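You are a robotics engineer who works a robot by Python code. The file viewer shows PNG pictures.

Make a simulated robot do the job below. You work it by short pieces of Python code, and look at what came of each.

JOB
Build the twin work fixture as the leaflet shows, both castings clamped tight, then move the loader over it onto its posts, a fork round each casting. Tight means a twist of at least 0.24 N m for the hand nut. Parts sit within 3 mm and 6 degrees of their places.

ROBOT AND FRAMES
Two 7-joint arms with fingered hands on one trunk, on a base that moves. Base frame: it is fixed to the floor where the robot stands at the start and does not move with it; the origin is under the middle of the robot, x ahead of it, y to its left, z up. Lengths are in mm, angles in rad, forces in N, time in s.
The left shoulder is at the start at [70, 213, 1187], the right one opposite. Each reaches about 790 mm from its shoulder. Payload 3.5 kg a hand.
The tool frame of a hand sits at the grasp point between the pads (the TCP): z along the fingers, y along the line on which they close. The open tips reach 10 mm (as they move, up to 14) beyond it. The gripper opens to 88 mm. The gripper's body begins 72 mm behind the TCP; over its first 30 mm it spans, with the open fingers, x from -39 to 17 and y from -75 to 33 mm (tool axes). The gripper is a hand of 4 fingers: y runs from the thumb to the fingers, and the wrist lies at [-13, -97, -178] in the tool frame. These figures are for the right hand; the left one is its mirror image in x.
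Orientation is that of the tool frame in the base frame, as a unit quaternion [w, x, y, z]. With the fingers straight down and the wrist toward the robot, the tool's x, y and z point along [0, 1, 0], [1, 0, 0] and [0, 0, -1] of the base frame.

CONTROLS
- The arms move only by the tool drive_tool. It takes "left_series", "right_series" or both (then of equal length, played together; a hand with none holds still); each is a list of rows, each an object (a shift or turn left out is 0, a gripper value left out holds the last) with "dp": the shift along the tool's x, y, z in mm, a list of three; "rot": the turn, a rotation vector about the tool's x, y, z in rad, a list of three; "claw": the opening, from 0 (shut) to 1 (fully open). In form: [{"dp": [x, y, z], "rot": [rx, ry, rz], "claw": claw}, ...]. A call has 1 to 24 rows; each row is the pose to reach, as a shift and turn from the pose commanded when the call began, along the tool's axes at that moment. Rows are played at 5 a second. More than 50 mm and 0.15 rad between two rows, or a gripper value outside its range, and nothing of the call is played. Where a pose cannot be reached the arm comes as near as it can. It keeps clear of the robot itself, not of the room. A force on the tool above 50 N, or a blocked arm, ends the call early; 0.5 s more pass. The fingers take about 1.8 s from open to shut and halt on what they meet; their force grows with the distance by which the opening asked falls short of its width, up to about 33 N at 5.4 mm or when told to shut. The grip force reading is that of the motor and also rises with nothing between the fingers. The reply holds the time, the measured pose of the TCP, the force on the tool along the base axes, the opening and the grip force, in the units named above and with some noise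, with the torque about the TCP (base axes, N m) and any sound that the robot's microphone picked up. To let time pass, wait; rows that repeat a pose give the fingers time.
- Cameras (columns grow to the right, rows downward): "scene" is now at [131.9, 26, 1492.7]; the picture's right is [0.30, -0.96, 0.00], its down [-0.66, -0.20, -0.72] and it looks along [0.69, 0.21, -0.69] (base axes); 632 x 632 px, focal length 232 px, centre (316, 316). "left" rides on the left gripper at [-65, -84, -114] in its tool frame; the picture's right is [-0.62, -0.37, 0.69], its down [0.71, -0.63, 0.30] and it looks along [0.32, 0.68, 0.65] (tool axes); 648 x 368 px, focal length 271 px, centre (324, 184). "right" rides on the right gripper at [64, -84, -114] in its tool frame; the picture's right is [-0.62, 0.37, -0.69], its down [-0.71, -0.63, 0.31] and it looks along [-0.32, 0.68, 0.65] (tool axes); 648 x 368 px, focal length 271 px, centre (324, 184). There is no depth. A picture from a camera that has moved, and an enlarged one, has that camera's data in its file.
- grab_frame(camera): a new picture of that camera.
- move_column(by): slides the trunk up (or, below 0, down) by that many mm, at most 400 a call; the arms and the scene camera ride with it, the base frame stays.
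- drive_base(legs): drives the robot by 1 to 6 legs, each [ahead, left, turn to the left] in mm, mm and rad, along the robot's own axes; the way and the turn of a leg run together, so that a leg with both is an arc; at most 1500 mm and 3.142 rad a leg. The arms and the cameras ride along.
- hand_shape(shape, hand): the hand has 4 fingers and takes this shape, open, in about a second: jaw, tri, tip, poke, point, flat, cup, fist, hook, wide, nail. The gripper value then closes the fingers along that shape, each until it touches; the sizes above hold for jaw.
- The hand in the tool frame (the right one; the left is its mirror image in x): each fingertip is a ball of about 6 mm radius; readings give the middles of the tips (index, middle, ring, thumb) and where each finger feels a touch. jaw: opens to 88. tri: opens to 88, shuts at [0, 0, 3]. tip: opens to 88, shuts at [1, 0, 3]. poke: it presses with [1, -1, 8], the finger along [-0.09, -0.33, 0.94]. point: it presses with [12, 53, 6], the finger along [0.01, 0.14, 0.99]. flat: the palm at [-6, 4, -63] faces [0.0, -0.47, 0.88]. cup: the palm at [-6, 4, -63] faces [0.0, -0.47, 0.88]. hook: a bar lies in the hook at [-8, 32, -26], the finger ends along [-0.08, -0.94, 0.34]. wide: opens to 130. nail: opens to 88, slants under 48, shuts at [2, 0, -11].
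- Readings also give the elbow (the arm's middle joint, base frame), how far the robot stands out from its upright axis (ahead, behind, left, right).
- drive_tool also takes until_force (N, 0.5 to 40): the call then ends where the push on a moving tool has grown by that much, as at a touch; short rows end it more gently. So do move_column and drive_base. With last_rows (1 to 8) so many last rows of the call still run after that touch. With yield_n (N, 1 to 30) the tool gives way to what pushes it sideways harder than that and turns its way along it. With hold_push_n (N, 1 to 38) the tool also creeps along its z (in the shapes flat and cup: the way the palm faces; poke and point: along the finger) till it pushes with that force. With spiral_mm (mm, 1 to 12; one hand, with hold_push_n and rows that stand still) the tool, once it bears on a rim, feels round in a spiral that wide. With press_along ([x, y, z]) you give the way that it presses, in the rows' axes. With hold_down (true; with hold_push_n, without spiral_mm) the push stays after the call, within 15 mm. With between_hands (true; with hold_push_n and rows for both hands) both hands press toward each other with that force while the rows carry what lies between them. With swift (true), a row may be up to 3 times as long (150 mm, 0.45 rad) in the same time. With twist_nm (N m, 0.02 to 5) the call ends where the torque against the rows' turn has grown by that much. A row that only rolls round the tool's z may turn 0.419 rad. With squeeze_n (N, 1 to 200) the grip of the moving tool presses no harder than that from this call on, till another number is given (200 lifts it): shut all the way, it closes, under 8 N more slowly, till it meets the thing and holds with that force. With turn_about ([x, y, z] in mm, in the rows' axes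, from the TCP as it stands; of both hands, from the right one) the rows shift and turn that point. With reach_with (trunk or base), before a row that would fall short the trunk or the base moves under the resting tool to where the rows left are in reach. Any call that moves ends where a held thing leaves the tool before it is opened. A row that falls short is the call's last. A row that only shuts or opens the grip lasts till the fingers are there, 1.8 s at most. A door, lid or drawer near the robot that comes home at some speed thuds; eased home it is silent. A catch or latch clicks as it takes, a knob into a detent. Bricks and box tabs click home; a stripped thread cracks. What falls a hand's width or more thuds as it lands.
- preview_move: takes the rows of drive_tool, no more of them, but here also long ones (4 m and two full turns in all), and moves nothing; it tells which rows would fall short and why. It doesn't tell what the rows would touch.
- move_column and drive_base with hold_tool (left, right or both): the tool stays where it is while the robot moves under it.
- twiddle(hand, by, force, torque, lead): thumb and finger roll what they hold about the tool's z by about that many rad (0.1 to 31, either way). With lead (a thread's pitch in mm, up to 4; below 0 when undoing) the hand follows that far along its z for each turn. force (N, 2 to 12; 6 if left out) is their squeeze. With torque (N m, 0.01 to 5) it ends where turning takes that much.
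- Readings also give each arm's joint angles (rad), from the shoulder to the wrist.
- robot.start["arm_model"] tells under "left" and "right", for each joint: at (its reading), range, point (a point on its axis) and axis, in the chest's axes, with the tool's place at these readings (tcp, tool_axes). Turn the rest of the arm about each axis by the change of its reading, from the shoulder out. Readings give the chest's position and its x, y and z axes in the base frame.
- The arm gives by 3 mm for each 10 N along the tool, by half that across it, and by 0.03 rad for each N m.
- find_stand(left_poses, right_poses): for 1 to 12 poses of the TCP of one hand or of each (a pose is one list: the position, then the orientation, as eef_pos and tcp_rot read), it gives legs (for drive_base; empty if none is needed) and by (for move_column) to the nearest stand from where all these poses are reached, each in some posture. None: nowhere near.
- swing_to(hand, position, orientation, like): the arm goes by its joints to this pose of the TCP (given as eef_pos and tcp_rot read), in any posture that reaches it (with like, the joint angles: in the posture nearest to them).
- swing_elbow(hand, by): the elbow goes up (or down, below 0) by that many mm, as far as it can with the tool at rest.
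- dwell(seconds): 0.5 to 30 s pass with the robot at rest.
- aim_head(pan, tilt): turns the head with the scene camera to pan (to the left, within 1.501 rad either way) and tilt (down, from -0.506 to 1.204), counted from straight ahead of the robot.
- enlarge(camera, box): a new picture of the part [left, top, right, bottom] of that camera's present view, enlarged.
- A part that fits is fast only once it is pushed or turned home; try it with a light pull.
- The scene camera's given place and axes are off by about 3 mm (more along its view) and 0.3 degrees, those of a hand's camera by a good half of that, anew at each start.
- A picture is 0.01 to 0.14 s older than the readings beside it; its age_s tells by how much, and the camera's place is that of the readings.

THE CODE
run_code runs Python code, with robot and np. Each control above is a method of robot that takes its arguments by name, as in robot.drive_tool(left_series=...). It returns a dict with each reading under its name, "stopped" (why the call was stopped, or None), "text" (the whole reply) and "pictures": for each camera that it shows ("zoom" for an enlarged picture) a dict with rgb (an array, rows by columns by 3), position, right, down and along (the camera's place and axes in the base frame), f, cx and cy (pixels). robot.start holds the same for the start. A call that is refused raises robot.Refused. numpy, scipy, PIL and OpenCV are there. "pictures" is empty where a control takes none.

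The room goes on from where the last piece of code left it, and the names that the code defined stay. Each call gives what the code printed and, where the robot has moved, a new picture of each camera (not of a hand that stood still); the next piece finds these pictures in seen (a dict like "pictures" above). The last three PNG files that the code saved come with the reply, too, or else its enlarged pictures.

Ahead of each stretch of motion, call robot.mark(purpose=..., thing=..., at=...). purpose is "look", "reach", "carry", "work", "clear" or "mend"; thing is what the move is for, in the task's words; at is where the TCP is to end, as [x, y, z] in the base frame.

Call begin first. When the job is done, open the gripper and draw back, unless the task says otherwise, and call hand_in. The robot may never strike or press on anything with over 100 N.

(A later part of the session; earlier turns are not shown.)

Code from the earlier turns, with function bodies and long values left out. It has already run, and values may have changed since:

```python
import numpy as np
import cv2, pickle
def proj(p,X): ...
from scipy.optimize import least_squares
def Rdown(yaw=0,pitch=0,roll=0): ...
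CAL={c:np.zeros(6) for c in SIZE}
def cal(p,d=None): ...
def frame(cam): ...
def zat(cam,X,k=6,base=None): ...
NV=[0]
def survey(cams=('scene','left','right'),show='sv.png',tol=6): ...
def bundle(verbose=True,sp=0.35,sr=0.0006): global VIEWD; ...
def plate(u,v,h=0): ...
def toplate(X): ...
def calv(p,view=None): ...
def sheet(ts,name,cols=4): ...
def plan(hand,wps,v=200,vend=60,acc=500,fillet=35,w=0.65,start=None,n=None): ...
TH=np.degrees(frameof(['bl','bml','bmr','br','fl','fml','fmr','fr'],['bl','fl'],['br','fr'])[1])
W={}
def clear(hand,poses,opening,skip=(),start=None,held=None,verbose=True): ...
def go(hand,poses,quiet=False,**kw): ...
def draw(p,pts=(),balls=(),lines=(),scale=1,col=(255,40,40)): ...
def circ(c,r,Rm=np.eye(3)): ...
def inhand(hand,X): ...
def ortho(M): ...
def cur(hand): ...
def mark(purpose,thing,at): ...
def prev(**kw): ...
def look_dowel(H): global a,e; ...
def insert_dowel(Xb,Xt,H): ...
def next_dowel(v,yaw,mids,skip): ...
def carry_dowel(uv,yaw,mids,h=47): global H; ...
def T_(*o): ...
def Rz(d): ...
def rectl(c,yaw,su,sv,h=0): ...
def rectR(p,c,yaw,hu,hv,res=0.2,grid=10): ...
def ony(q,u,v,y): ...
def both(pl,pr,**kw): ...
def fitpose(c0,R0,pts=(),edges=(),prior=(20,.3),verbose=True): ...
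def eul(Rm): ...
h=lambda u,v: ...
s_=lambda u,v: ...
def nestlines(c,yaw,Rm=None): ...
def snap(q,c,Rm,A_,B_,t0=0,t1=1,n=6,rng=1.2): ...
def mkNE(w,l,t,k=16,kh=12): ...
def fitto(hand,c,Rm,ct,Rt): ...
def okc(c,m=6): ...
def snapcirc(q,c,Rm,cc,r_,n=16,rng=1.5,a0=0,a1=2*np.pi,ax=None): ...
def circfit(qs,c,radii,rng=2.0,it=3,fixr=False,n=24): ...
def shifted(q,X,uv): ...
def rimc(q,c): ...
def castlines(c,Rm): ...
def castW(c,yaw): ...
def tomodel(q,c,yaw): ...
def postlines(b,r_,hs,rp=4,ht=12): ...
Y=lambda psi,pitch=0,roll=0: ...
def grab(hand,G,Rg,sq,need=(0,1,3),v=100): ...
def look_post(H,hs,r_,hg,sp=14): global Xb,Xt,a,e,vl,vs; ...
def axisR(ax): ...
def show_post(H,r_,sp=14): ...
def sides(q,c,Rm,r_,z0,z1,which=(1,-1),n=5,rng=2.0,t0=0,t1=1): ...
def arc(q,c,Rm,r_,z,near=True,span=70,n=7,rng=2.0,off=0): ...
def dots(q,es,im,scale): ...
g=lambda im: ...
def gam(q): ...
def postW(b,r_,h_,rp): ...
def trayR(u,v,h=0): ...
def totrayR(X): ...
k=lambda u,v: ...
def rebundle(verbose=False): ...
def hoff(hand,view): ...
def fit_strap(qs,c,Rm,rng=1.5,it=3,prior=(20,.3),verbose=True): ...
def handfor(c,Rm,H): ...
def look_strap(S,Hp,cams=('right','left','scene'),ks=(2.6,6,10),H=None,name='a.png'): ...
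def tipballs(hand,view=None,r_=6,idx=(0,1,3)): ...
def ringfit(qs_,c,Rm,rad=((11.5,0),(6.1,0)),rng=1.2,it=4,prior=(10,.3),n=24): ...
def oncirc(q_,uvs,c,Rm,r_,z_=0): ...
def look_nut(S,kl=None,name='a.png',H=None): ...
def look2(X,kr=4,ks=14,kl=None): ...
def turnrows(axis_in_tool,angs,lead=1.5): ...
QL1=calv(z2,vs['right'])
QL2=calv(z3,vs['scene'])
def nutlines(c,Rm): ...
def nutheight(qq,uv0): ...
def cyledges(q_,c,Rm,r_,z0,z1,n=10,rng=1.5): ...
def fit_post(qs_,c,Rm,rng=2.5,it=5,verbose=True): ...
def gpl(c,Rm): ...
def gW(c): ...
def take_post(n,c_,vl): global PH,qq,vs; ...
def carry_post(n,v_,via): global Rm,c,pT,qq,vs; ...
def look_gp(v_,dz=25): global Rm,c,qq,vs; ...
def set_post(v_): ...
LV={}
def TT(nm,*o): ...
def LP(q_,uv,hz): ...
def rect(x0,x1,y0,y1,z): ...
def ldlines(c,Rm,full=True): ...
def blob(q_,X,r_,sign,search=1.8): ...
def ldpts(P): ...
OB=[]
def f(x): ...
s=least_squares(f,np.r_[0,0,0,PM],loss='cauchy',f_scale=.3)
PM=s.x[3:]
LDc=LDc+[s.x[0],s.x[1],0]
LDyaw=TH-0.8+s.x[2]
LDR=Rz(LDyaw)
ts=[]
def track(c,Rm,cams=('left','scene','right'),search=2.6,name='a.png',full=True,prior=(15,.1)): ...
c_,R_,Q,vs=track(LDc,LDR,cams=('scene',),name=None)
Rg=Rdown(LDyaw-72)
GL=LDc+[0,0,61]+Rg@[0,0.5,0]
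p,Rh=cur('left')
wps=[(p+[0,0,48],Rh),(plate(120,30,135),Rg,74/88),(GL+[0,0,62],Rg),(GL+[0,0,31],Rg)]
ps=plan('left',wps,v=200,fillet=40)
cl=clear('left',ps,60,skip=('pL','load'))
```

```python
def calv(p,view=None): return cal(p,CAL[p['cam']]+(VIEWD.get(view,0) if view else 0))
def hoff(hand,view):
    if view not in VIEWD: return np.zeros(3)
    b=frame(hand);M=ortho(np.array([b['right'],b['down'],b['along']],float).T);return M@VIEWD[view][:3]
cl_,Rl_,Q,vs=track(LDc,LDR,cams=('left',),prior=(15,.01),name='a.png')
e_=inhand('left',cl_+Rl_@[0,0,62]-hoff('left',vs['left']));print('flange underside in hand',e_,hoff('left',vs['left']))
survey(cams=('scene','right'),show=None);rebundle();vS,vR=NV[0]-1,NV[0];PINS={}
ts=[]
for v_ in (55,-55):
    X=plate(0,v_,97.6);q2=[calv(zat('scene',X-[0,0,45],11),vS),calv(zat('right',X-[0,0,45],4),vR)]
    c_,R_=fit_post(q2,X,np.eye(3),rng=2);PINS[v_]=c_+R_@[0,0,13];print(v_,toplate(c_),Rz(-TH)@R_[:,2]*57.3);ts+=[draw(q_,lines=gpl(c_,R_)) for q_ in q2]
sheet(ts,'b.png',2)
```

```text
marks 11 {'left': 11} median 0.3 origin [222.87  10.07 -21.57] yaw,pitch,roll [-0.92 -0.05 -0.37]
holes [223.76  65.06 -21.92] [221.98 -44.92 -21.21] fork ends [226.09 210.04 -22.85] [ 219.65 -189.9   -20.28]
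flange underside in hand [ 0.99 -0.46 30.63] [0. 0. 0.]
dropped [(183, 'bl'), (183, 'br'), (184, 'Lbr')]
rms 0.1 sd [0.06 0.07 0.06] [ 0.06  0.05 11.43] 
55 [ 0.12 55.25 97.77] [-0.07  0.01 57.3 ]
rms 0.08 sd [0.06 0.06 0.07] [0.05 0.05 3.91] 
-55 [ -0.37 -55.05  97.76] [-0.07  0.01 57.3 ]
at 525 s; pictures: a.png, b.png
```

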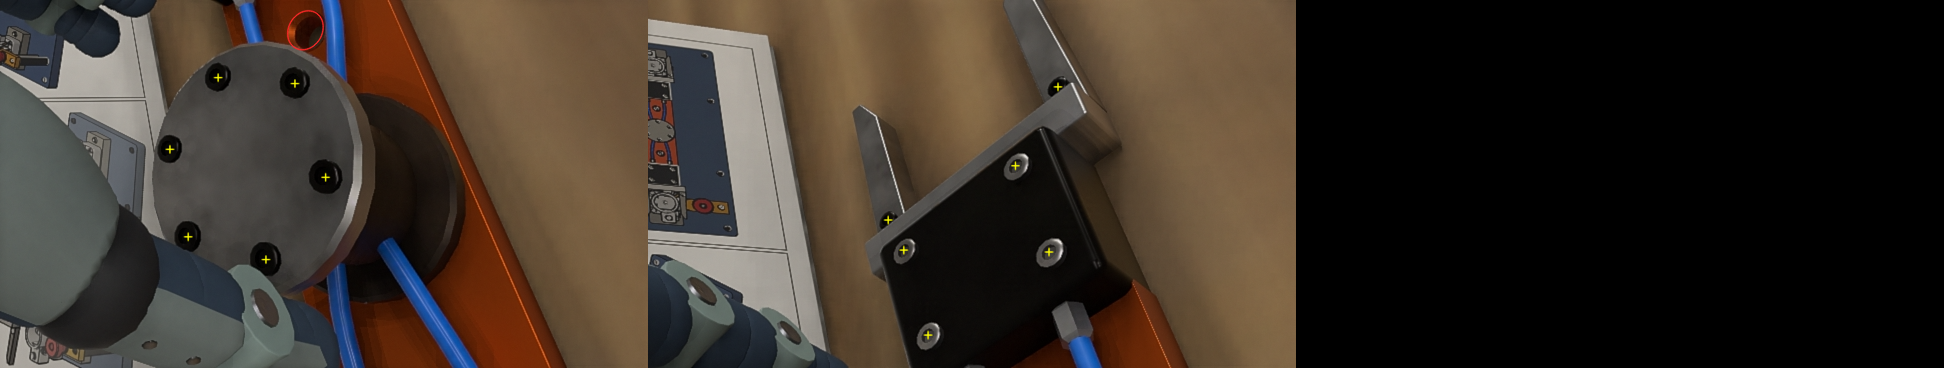

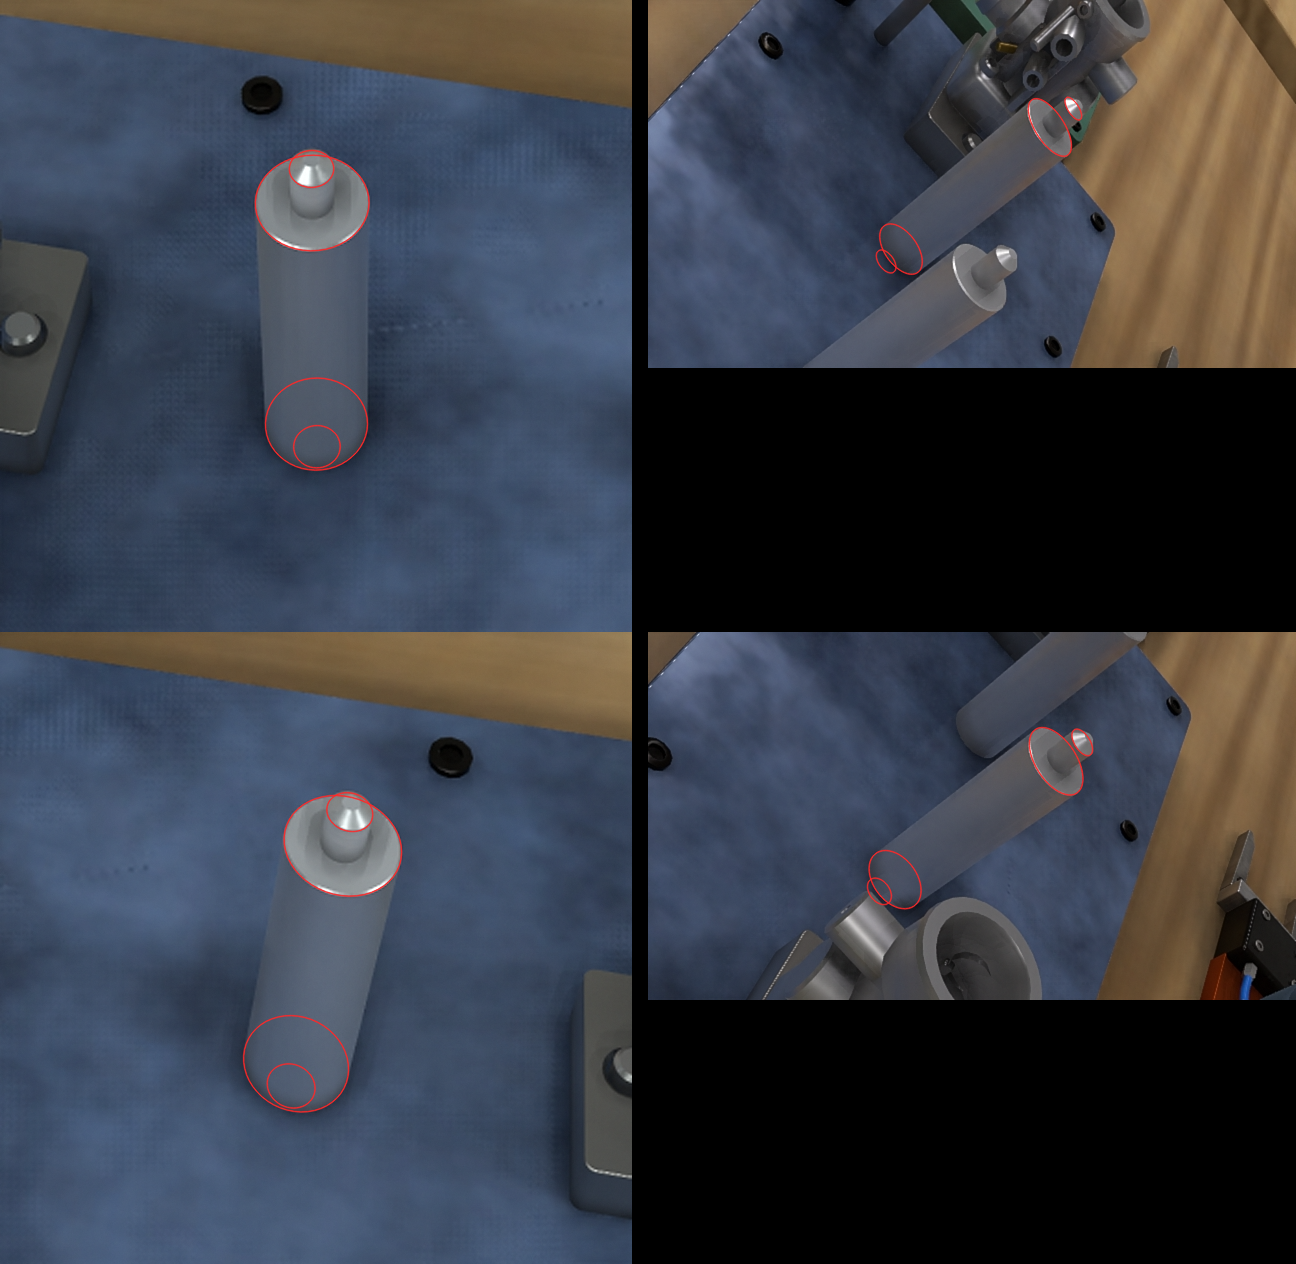

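```python
p,Rh=cur('left');GL=p+Rh@(e_-[0.1,-0.4,-1.0]);Rg=Rdown(LDyaw-72)
ps=plan('left',[(GL+[0,0,18],Rg),(GL,Rg)],v=70,fillet=5)
if prev(left=ps):
    mark('reach','loader',GL)
    r=go('left',ps,until_force=6);print(cur('left')[0]-GL,r['left_fingertips'],r.get('left_touch'))
    cl_,Rl_,Q,vs=track(LDc,LDR,cams=('left','scene'),prior=(15,.01),name=None)
    c2_,R2_,Q2,vs2=track(LDc,LDR,cams=('left',),prior=(15,.01),name=None)
    e_=inhand('left',c2_+R2_@[0,0,62]-hoff('left',vs2['left']));print('flange underside in hand',e_)
    qs=calv(zat('scene',LDc+[0,0,70],14),vs['scene'])
    sheet([draw(Q['left','C'],balls=tipballs('left')),draw(qs,balls=tipballs('left'))],'a.png',2)
```

```text
preview: every row is in reach
left pos [951.5 212.3 941.2] ypr [-65.76  -0.22   0.05] F [1.0, 0.0, -0.1] M [-0.02, 0.0, 0.0] w 75.7 gf 0.1
{"left joints allow a turn about the tool's z of": [0.0, -1.745]}
[ 0.38  0.01 -1.49] [[-6.9, 42.5, 3.4], [6.7, 43.0, 3.7], [21.5, -5.1, -47.4], [0.6, -43.8, 3.7]] None
dropped [(186, 'br')]
marks 26 {'left': 8, 'scene': 18} median 0.12 origin [222.72   9.93 -21.96] yaw,pitch,roll [-0.76  0.09 -0.05]
holes [223.45  64.93 -22.01] [221.99 -45.06 -21.91] fork ends [225.37 209.92 -22.14] [ 220.07 -190.05  -21.78]
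marks 8 {'left': 8} median 0.17 origin [223.63   9.   -22.86] yaw,pitch,roll [-1.01  0.09 -0.27]
holes [224.6   63.99 -23.12] [222.66 -45.99 -22.59] fork ends [227.16 208.96 -23.81] [ 220.09 -190.97  -21.9 ]
flange underside in hand [ 0.2   0.36 -0.85]
at 527 s; pictures: scene, left, a.png
```

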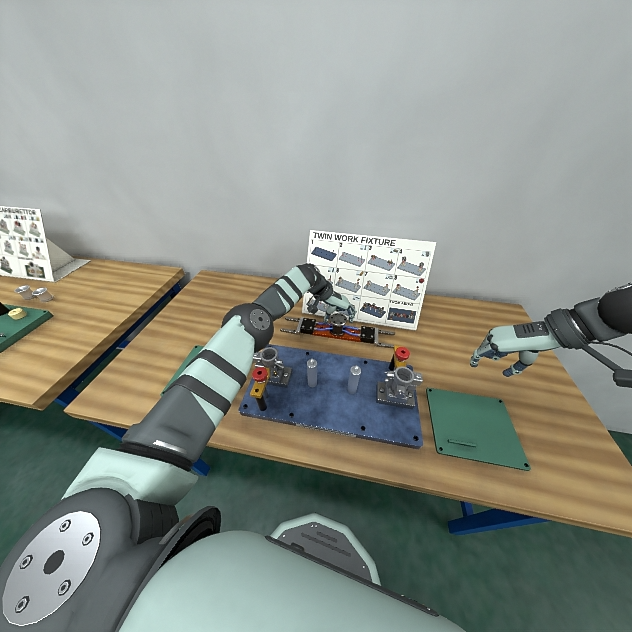

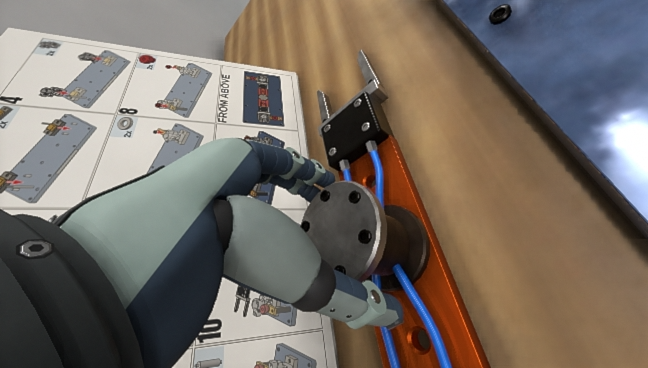

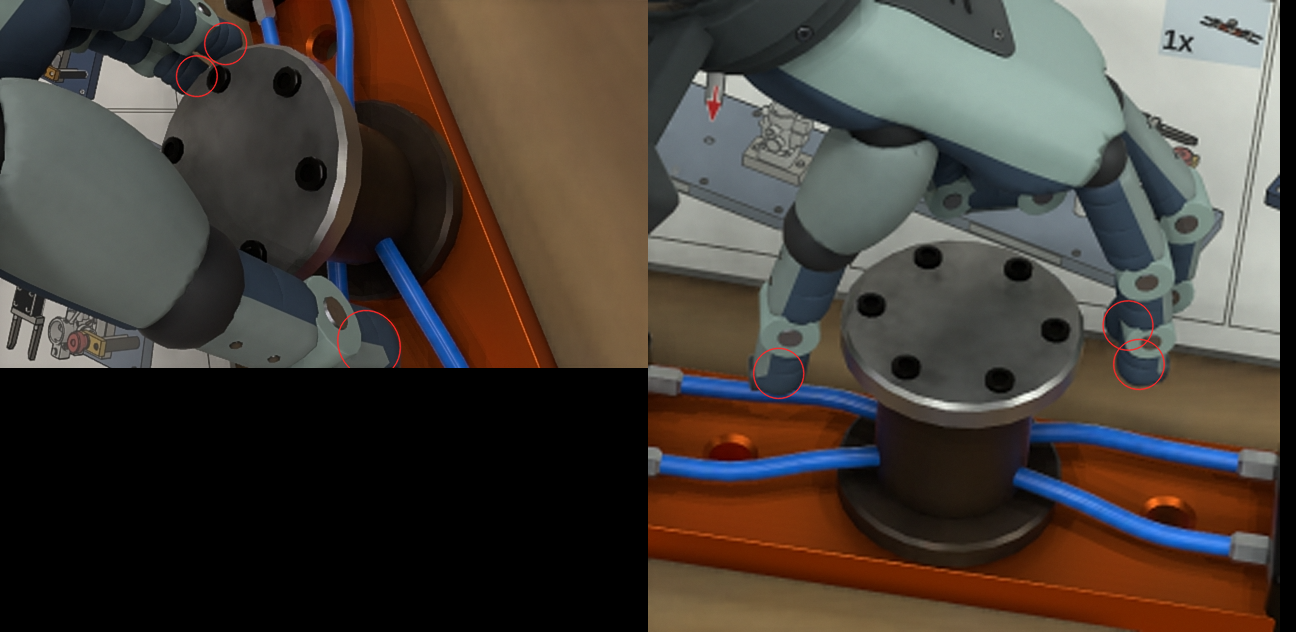

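```python
p,Rh=cur('left')
r=go('left',[(p,Rh,0.0),(p,Rh,0.0),(p,Rh,0.0)],squeeze_n=200);print(r['left_fingertips'],r.get('left_touch'))
c_,R_,Q,vs=track(LDc,LDR,cams=('left','scene'),prior=(15,.05),name=None)
c2_,R2_,Q2,vs2=track(c_,R_,cams=('left',),prior=(15,.003),name=None)
p,Rh=cur('left');LH=(Rh.T@(c2_-p-hoff('left',vs2['left'])),Rh.T@R2_);print(LH[0],LH[0]+LH[1]@[0,0,62])
qs=calv(zat('scene',LDc+[0,0,70],14),vs['scene'])
sheet([draw(Q['left','C'],scale=1.3),draw(qs,scale=1.3)],'a.png',2)
```

```text
left pos [952.5 212.3 934.8] ypr [-65.76  -0.36  -0.04] F [-0.5, 0.0, -6.9] M [0.07, -0.07, 0.02] w 35.2 gf 33.6
{'left_mean force': [0.01, 0.11, -1.32], 'left_touch': [[-7.6, 28.8, -7.2], [6.4, 22.4, -0.8], None, [-0.8, -26.7, -6.3]], 'right_mean force': [-0.03, -0.02, 0.04], "left joints allow a turn about the tool's z of": [0.0, -1.745]}
[[-7.5, 27.2, 2.6], [8.7, 21.3, 1.7], [20.8, -5.5, -51.8], [-0.4, -27.3, 2.0]] [[-7.6, 28.8, -7.2], [6.4, 22.4, -0.8], None, [-0.8, -26.7, -6.3]]
dropped [(189, 'bl'), (189, 'br')]
marks 26 {'left': 8, 'scene': 18} median 0.21 origin [223.41   8.77 -22.27] yaw,pitch,roll [-0.73 -0.08 -0.04]
holes [224.11  63.76 -22.3 ] [222.71 -46.23 -22.24] fork ends [225.96 208.75 -22.39] [ 220.86 -191.22  -22.15]
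marks 7 {'left': 7} median 0.08 origin [223.18   8.77 -22.66] yaw,pitch,roll [-0.83  0.04 -0.04]
holes [223.98  63.77 -22.7 ] [222.38 -46.22 -22.63] fork ends [226.09 208.75 -22.79] [ 220.27 -191.2   -22.53]
[-1.27  1.56 54.83] [-1.31  1.08 -7.17]
at 529 s; pictures: scene, left, a.png
```

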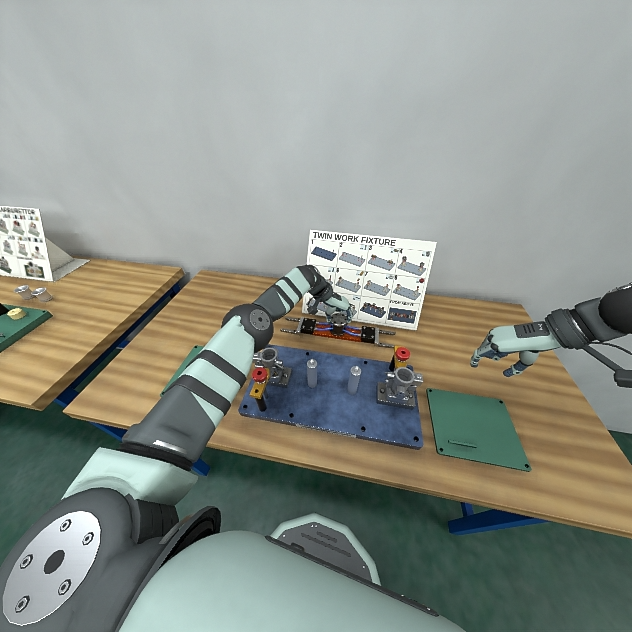

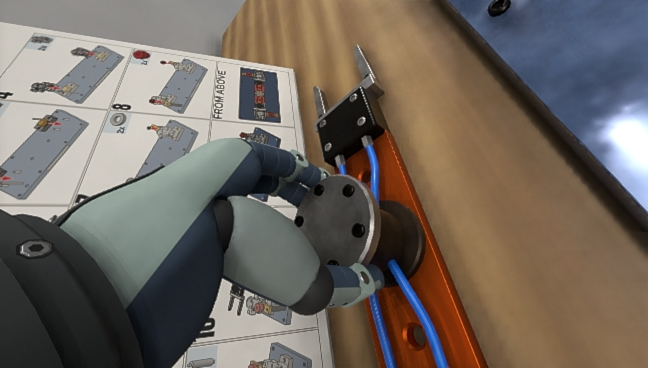

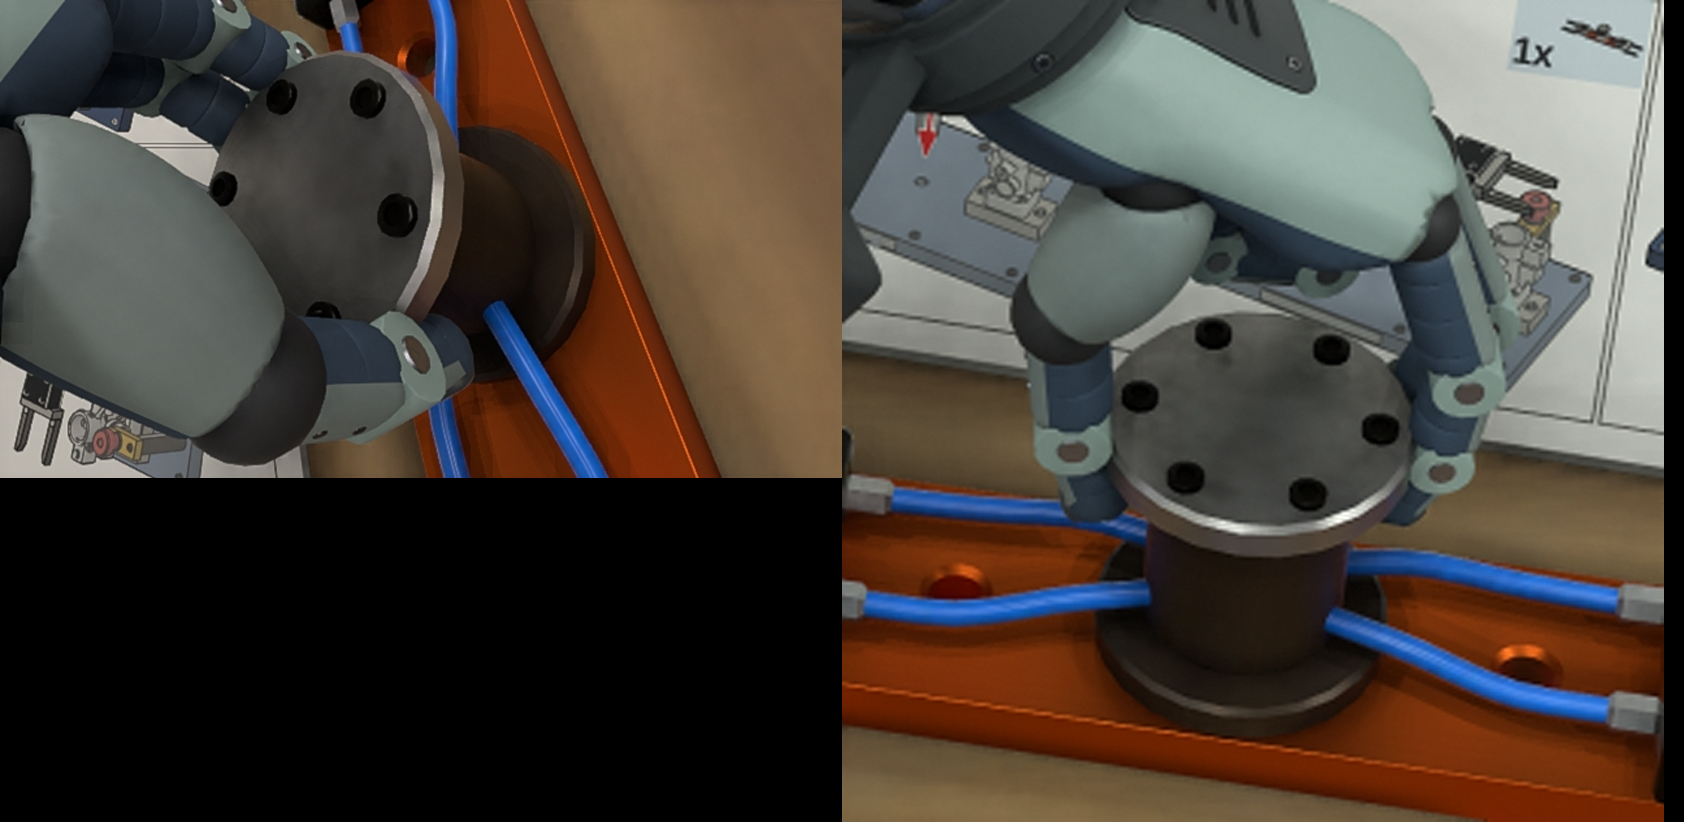

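```python
p,Rh=cur('left')
ps=[(p+[0,0,z_],Rh,None) for z_ in (4,11,20,28,32)]
mark('carry','loader',plate(0,0,97.6+55))
r=go('left',ps);print(cur('left')[0]-p,r['left_fingertips'],r.get('left_touch'))
p,Rh=cur('left')
c_,R_,Q,vs=track(p+Rh@LH[0],Rh@LH[1],cams=('left','scene'),prior=(15,.1),name='a.png')
LH=(Rh.T@(c_-p),Rh.T@R_);print(LH[0])
```

```text
left pos [952.  212.8 973.1] ypr [-65.51  -0.2    0.16] F [0.3, 0.4, -14.7] M [0.08, -0.01, 0.01] w 34.3 gf 33.7
{'left_touch': [[-8.1, 28.5, -7.2], [7.0, 21.8, -0.4], None, [-0.1, -26.5, -5.8]], "left joints allow a turn about the tool's z of": [0.0, -1.745]}
[-0.49 -0.69 38.52] [[-8.0, 26.4, 2.7], [8.3, 21.4, 3.5], [20.9, -4.8, -54.3], [-0.4, -27.3, 2.0]] [[-8.1, 28.5, -7.2], [7.0, 21.8, -0.4], None, [-0.1, -26.5, -5.8]]
dropped [(192, 'bl'), (192, 'br'), (192, 'Lfr')]
marks 26 {'left': 8, 'scene': 18} median 0.18 origin [220.88   7.7   15.88] yaw,pitch,roll [-0.84  1.18 -0.55]
holes [221.69  62.69  15.35] [220.08 -47.3   16.4 ] fork ends [223.8  207.67  13.96] [ 217.97 -192.27   17.79]
[-3.19  1.29 54.81]
at 532 s; pictures: scene, left, a.png
```

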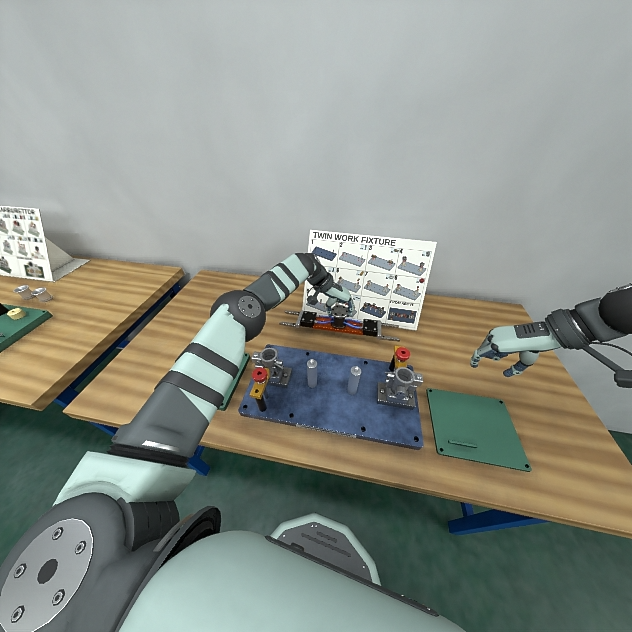

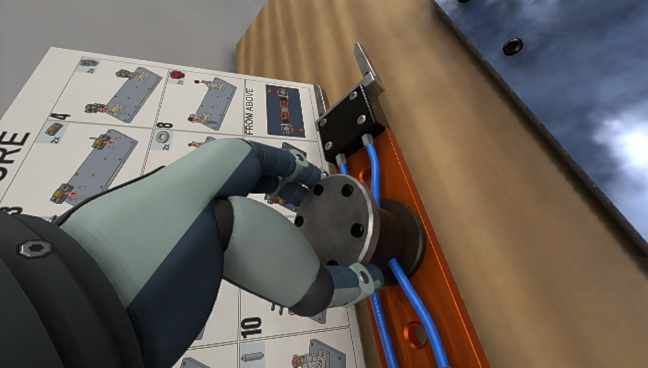

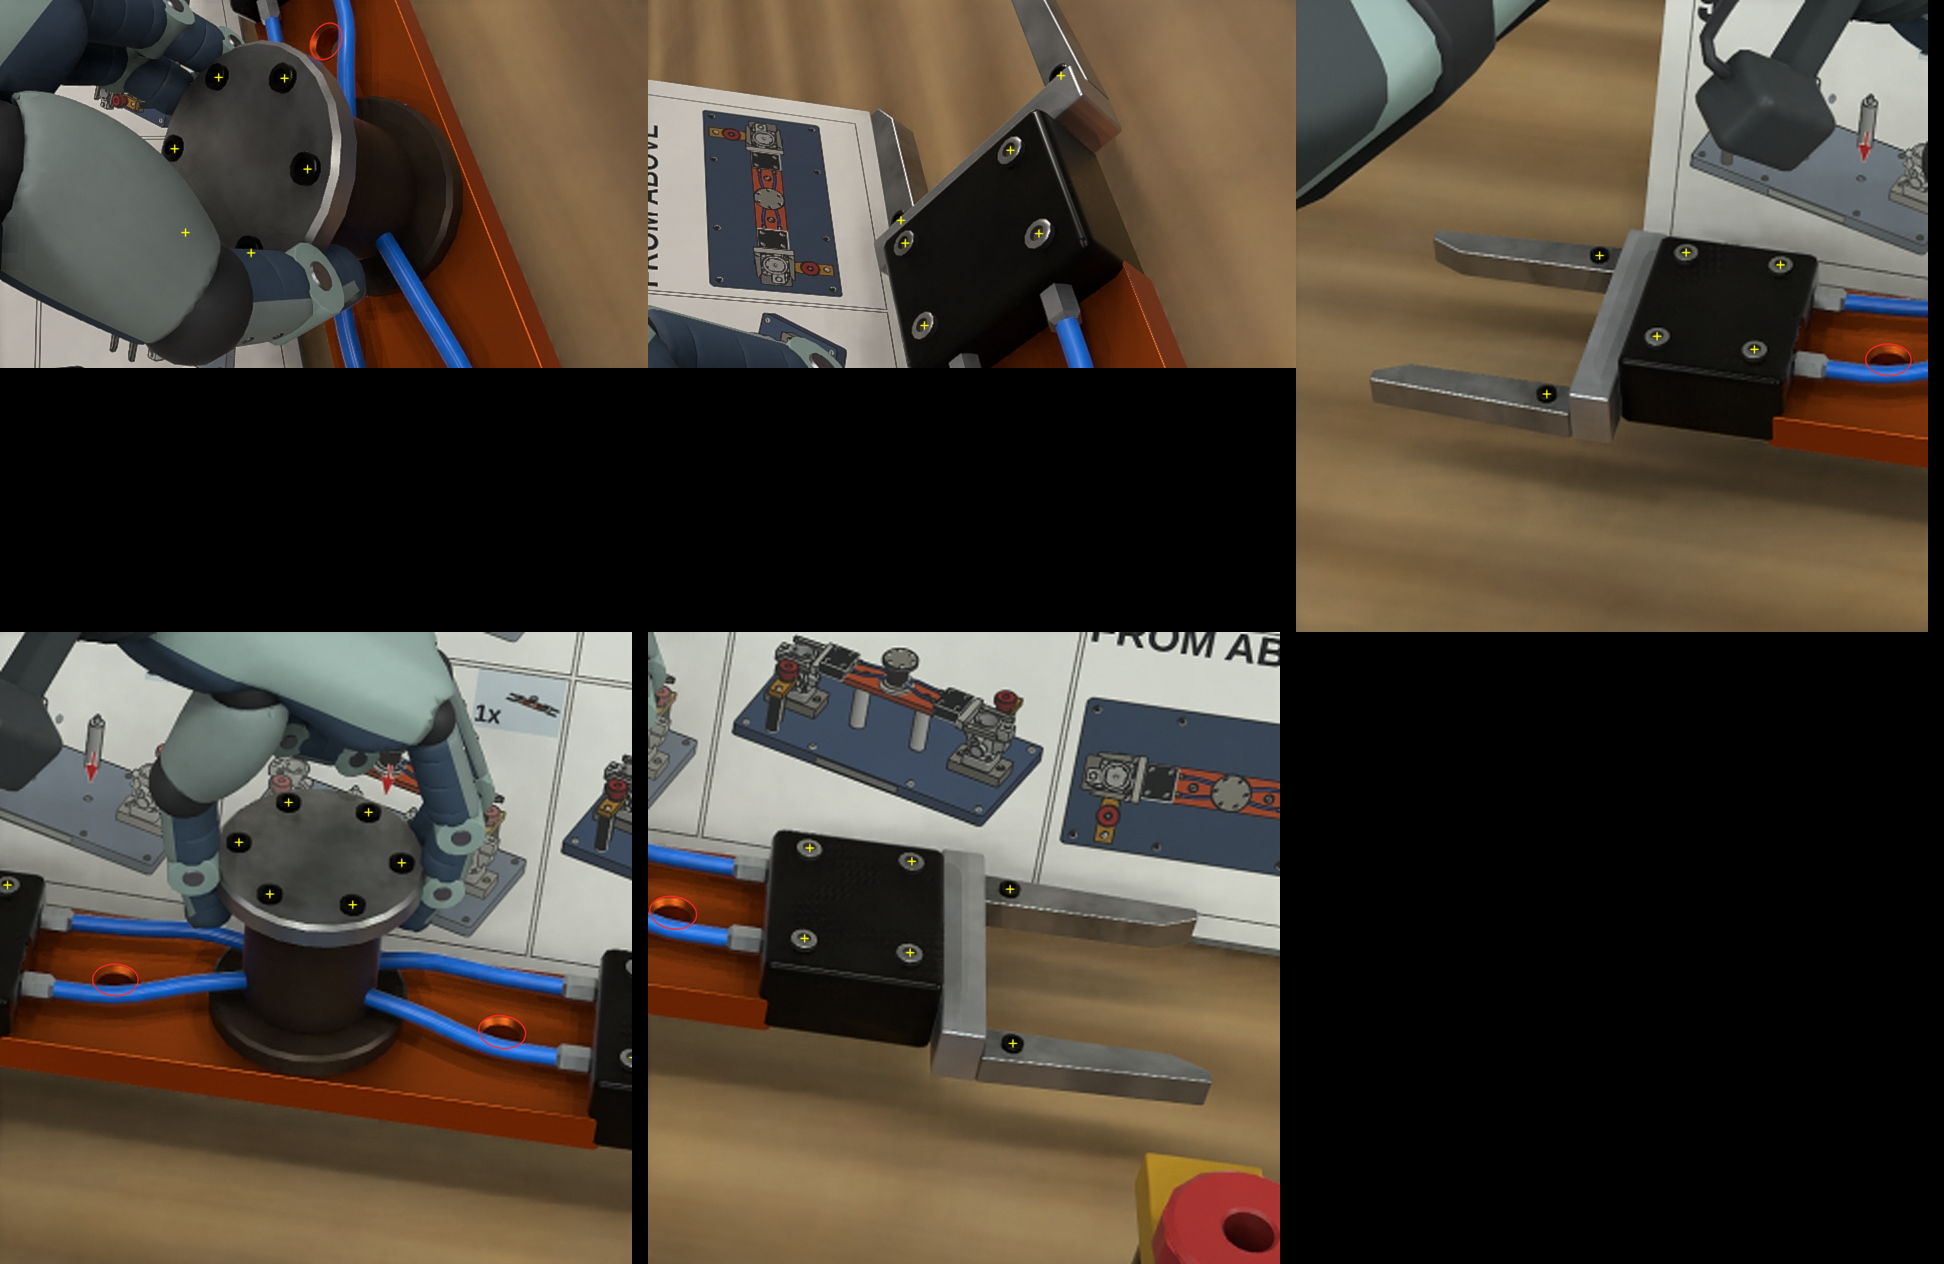

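```python
from scipy.spatial import cKDTree
def boxpts(x0,x1,y0,y1,z0,z1,s=4):
    return np.array([(x,y,z) for x in np.linspace(x0,x1,max(2,int(abs(x1-x0)/s))) for y in np.linspace(y0,y1,max(2,int(abs(y1-y0)/s))) for z in (z0,z1)])
LDP=np.vstack([boxpts(-27,27,-84,84,0,14)]+[np.vstack([boxpts(-26,26,84*s_,128*s_,0,27),boxpts(-35,35,128*s_,140*s_,0,16),boxpts(25,34,140*s_,200*s_,0,10),boxpts(-34,-25,140*s_,200*s_,0,10)]) for s_ in (1,-1)])
def ldclear(ps):
    res={}
    for n,pts in W.items():
        if n=='load': continue
        T_r=cKDTree(pts)
        for i,(p_,R_h,_) in enumerate(ps):
            d=T_r.query(p_+R_h@LH[0]+LDP@(R_h@LH[1]).T)[0].min()
            if d<res.get(n,(45,))[0]: res[n]=(round(d,1),i+1)
    print('loader clearance',res);return res
def hl(u_,v_,h_,yaw=0): return handfor(plate(u_,v_,h_),Rz(TH+yaw),LH)
wps=[hl(212,7,85,-.7),hl(190,5,146,-.5),hl(30,0,146),hl(0,0,143),hl(0,0,126)]
ps=plan('left',wps,v=150,fillet=40,acc=250,vend=40);print(len(ps))
cl=ldclear(ps);cl2=clear('left',ps,60,skip=('load',))
if okc(cl,9) and okc(cl2,10) and prev(left=ps):
    r=go('left',ps);print(cur('left')[0]-wps[-1][0],r['left_fingertips'],r.get('left_touch'));W.pop('load',None)
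    p,Rh=cur('left')
    c_,R_,Q,vs=track(p+Rh@LH[0],Rh@LH[1],prior=(15,.1),name='a.png')
```

```text
15
loader clearance {'studL': (np.float64(31.6), 15), 'studR': (np.float64(31.9), 15), 'castL': (np.float64(17.6), 15), 'castR': (np.float64(17.7), 15), 'sL': (np.float64(35.7), 15), 'sR': (np.float64(35.6), 15), 'nR': (np.float64(13.2), 15), 'nL': (np.float64(13.2), 15), 'pR': (np.float64(12.6), 15), 'pL': (np.float64(12.5), 15)}
clearance (mm,row,box) {}
preview: every row is in reach
left pos [ 734.6  178.1 1083.1] ypr [-64.92  -0.62   1.43] F [-0.3, -0.3, -15.0] M [0.03, -0.05, 0.01] w 34.1 gf 33.0
{'left_touch': [[-8.2, 30.3, -6.5], [6.3, 20.9, -0.4], None, [0.6, -26.0, -8.0]], "left joints allow a turn about the tool's z of": [2.443, -2.443]}
[ 2.72 -0.87  0.53] [[-8.3, 25.8, 3.3], [8.3, 21.4, 3.5], [20.9, -4.8, -54.3], [-0.4, -27.3, 2.0]] [[-8.2, 30.3, -6.5], [6.3, 20.9, -0.4], None, [0.6, -26.0, -8.0]]
dropped [(194, 'bl'), (194, 'br')]
marks 32 {'left': 8, 'scene': 17, 'right': 7} median 0.26 origin [ -0.4   -1.65 126.53] yaw,pitch,roll [ 0.1   1.53 -0.2 ]
holes [ -0.5   53.35 126.33] [ -0.31 -56.65 126.72] fork ends [ -0.74 198.35 125.82] [  -0.06 -201.65  127.24]
at 536 s; pictures: scene, left, a.png
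```

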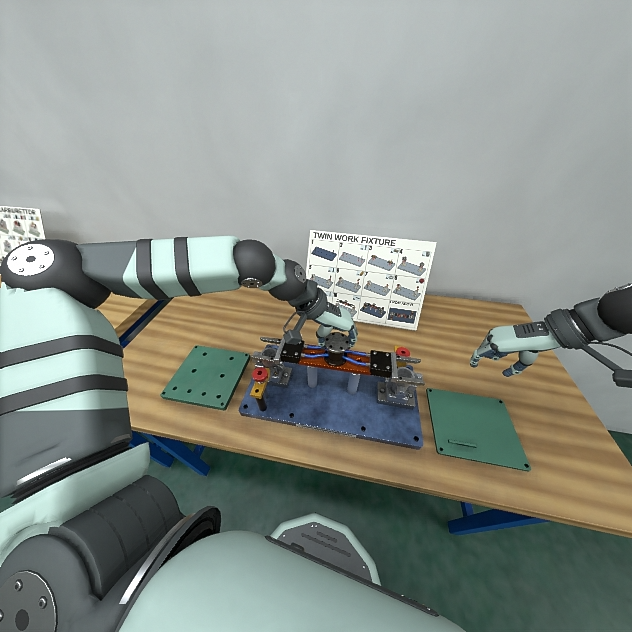

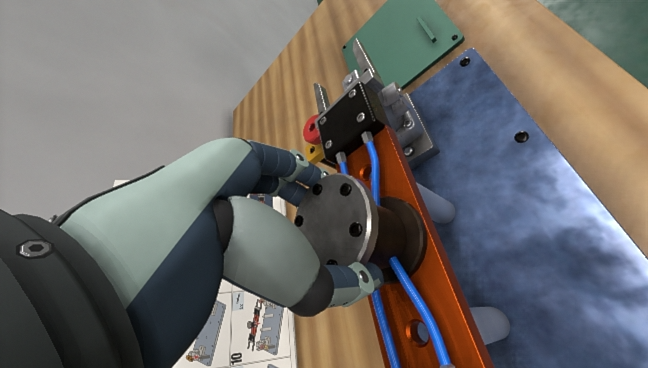

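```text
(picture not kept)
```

```python
p,Rh=cur('left');LH=(Rh.T@(c_-p),Rh.T@R_)
dR=Rz(-0.25);ct=plate(-0.1,0.1,97.7);pF=ct+dR@(p-c_);RF=dR@Rh
ps=[(pF+[0,0,z_],RF,None) for z_ in (26,22.5,19,15.5,12,8,4,1,-1,-2.5)]
if prev(left=ps):
    mark('carry','loader',pF)
    r=go('left',ps,until_force=12);print(cur('left')[0]-pF,r['left_fingertips'],r.get('left_touch'))
    p,Rh=cur('left')
    c_,R_,Q,vs=track(p+Rh@LH[0],Rh@LH[1],prior=(15,.1),name='a.png')
```

```text
preview: every row is in reach
left pos [ 733.5  178.2 1054.9] ypr [-65.04  -0.13   1.55] F [-0.1, 0.6, -8.4] M [-0.04, -0.1, 0.02] w 34.2 gf 33.6
{'left_touch': [[-8.4, 29.7, -8.0], [6.9, 19.9, 0.9], None, [-0.3, -26.1, -7.5]], "left joints allow a turn about the tool's z of": [2.443, -2.443]}
[-2.56  0.06 -0.59] [[-8.3, 25.8, 3.3], [8.3, 21.4, 3.5], [20.9, -4.8, -54.3], [-0.1, -26.1, 1.7]] [[-8.4, 29.7, -8.0], [6.9, 19.9, 0.9], None, [-0.3, -26.1, -7.5]]
marks 31 {'left': 7, 'scene': 16, 'right': 8} median 0.17 origin [ 0.24  0.19 98.33] yaw,pitch,roll [-0.05  0.34  0.06]
holes [ 0.3  55.19 98.39] [  0.19 -54.81  98.28] fork ends [  0.45 200.19  98.53] [   0.04 -199.81   98.13]
at 538 s; pictures: scene, left, a.png
```

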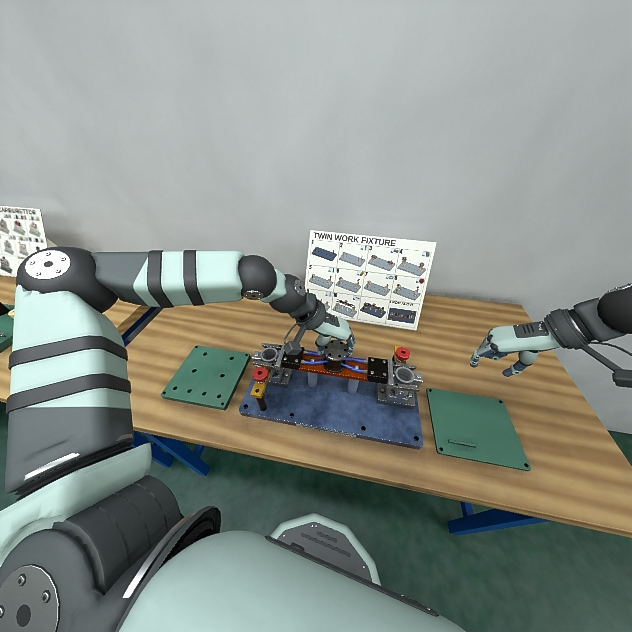

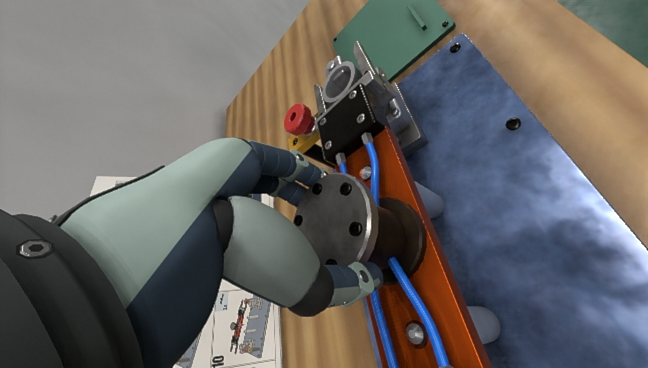

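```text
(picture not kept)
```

```python
p,Rh=cur('left');p2=p+[0,0,-2]
mark('clear','loader',plate(-50,300,235))
r=go('left',[(p2,Rh,None),(p2,Rh,82/88)]);print(r['left_fingertips'],r.get('left_touch'))
if r['left_grip_width']>74 and not r.get('left_touch'):
    p,Rh=cur('left')
    ps=plan('left',[(p+[0,0,70],Rh),(plate(-30,150,232),Y(-70)),(plate(-50,300,235),Y(-68))],v=220,fillet=35)
    cl=clear('left',ps,82)
    if okc(cl,10) and prev(left=ps):
        r=go('left',ps,until_force=None) if False else go('left',ps)
        c_,R_,Q,vs=track(plate(0,0,98),Rz(TH),prior=(15,.1),name='a.png')
```

```text
left pos [ 731.5  178.6 1049.7] ypr [-65.04  -0.42   1.27] F [0.0, 0.4, -0.5] M [0.02, -0.03, -0.01] w 79.1 gf 0.0
{"left joints allow a turn about the tool's z of": [2.443, -2.443]}
[[-6.8, 47.1, 3.2], [7.1, 46.6, 3.2], [20.3, -6.4, -47.4], [0.1, -47.4, 2.3]] None
clearance (mm,row,box) {}
preview: every row is in reach
left pos [ 646.7  467.4 1135.6] ypr [-61.4   -0.22   0.06] F [0.2, -0.3, 0.5] M [0.03, 0.03, 0.01] w 79.1 gf 0.0
{"left joints allow a turn about the tool's z of": [0.698, -1.396]}
marks 35 {'left': 11, 'scene': 18, 'right': 6} median 0.12 origin [ 0.02  0.32 98.09] yaw,pitch,roll [ 0.15 -0.    0.  ]
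holes [-0.11 55.32 98.09] [  0.16 -54.68  98.09] fork ends [ -0.46 200.32  98.1 ] [   0.51 -199.68   98.08]
at 546 s; pictures: scene, left, a.png
```

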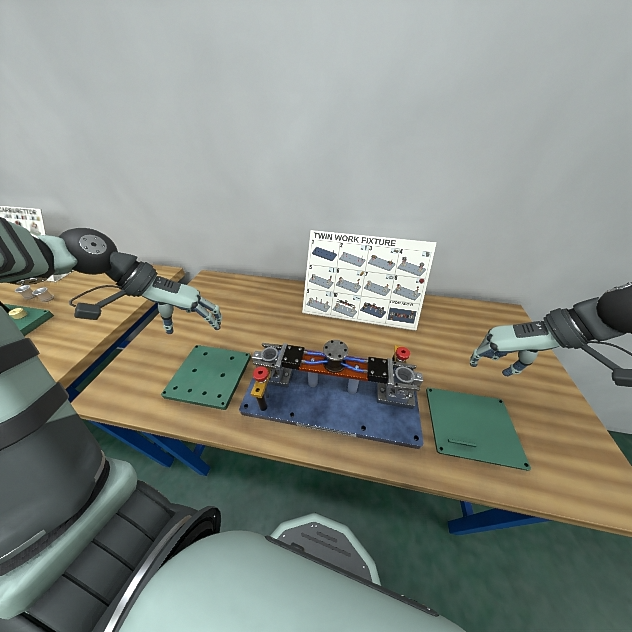

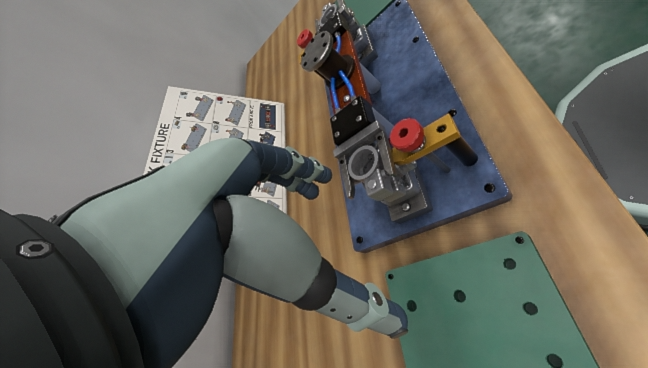

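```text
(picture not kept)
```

```python
for nm,sg in (('L',1),('R',-1)):
    X=plate(0,168*sg,108.7);q3=[calv(zat(cam,X,k_),vs[cam]) for cam,k_ in (('scene',14),('left',5 if sg>0 else 10),('right',10 if sg>0 else 5))]
    cc,rr=circfit([q3[0],q3[1] if sg>0 else q3[2]],X,[22.0,17.5],rng=1.5);print(nm,'casting rim',toplate(cc))
    S=plate(-62*sg,168*sg,112);q3=[calv(zat(cam,S,k_),vs[cam]) for cam,k_ in (('scene',14),('left',5 if sg>0 else 10))]
    print(nm,'nut top',nutheight(q3,(-62.05*sg,168.1*sg)))
    Xs=plate(-62*sg,168*sg,91);q3=[calv(zat(cam,Xs,k_),vs[cam]) for cam,k_ in (('scene',11),('left',4 if sg>0 else 8),('right',8 if sg>0 else 4))]
    cs,Rs=fit_strap(q3,Xs,Rz(TH+(0 if sg>0 else 180)),rng=1.3,verbose=False);print(nm,'strap',toplate(cs),eul(Rs))
z1=robot.enlarge(camera='scene',box=[230,268,440,478])['pictures']['zoom']
z2=robot.enlarge(camera='scene',box=[356,288,424,336])['pictures']['zoom']
z3=robot.enlarge(camera='left',box=[270,10,560,260])['pictures']['zoom']
sheet([cv2.resize(z['rgb'],None,fx=1.4,fy=1.4,interpolation=cv2.INTER_CUBIC) for z in (z1,z2,z3)],'a.png',2)
```

```text
[ 710.17  342.06 1012.14] [22.01 17.42] med 0.05 96
L casting rim [ -0.89 167.65 110.16]
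L nut top 118.49999999999986
L strap [-62.8  168.02  91.08] [-0.72 -0.38  0.19]
[ 751.38    8.37 1012.  ] [21.94 17.37] med 0.05 96
R casting rim [   0.79 -168.57  110.02]
R nut top 118.69999999999985
R strap [  61.59 -168.65   90.83] [-179.62    0.35    0.1 ]
at 546 s; pictures: a.png
```

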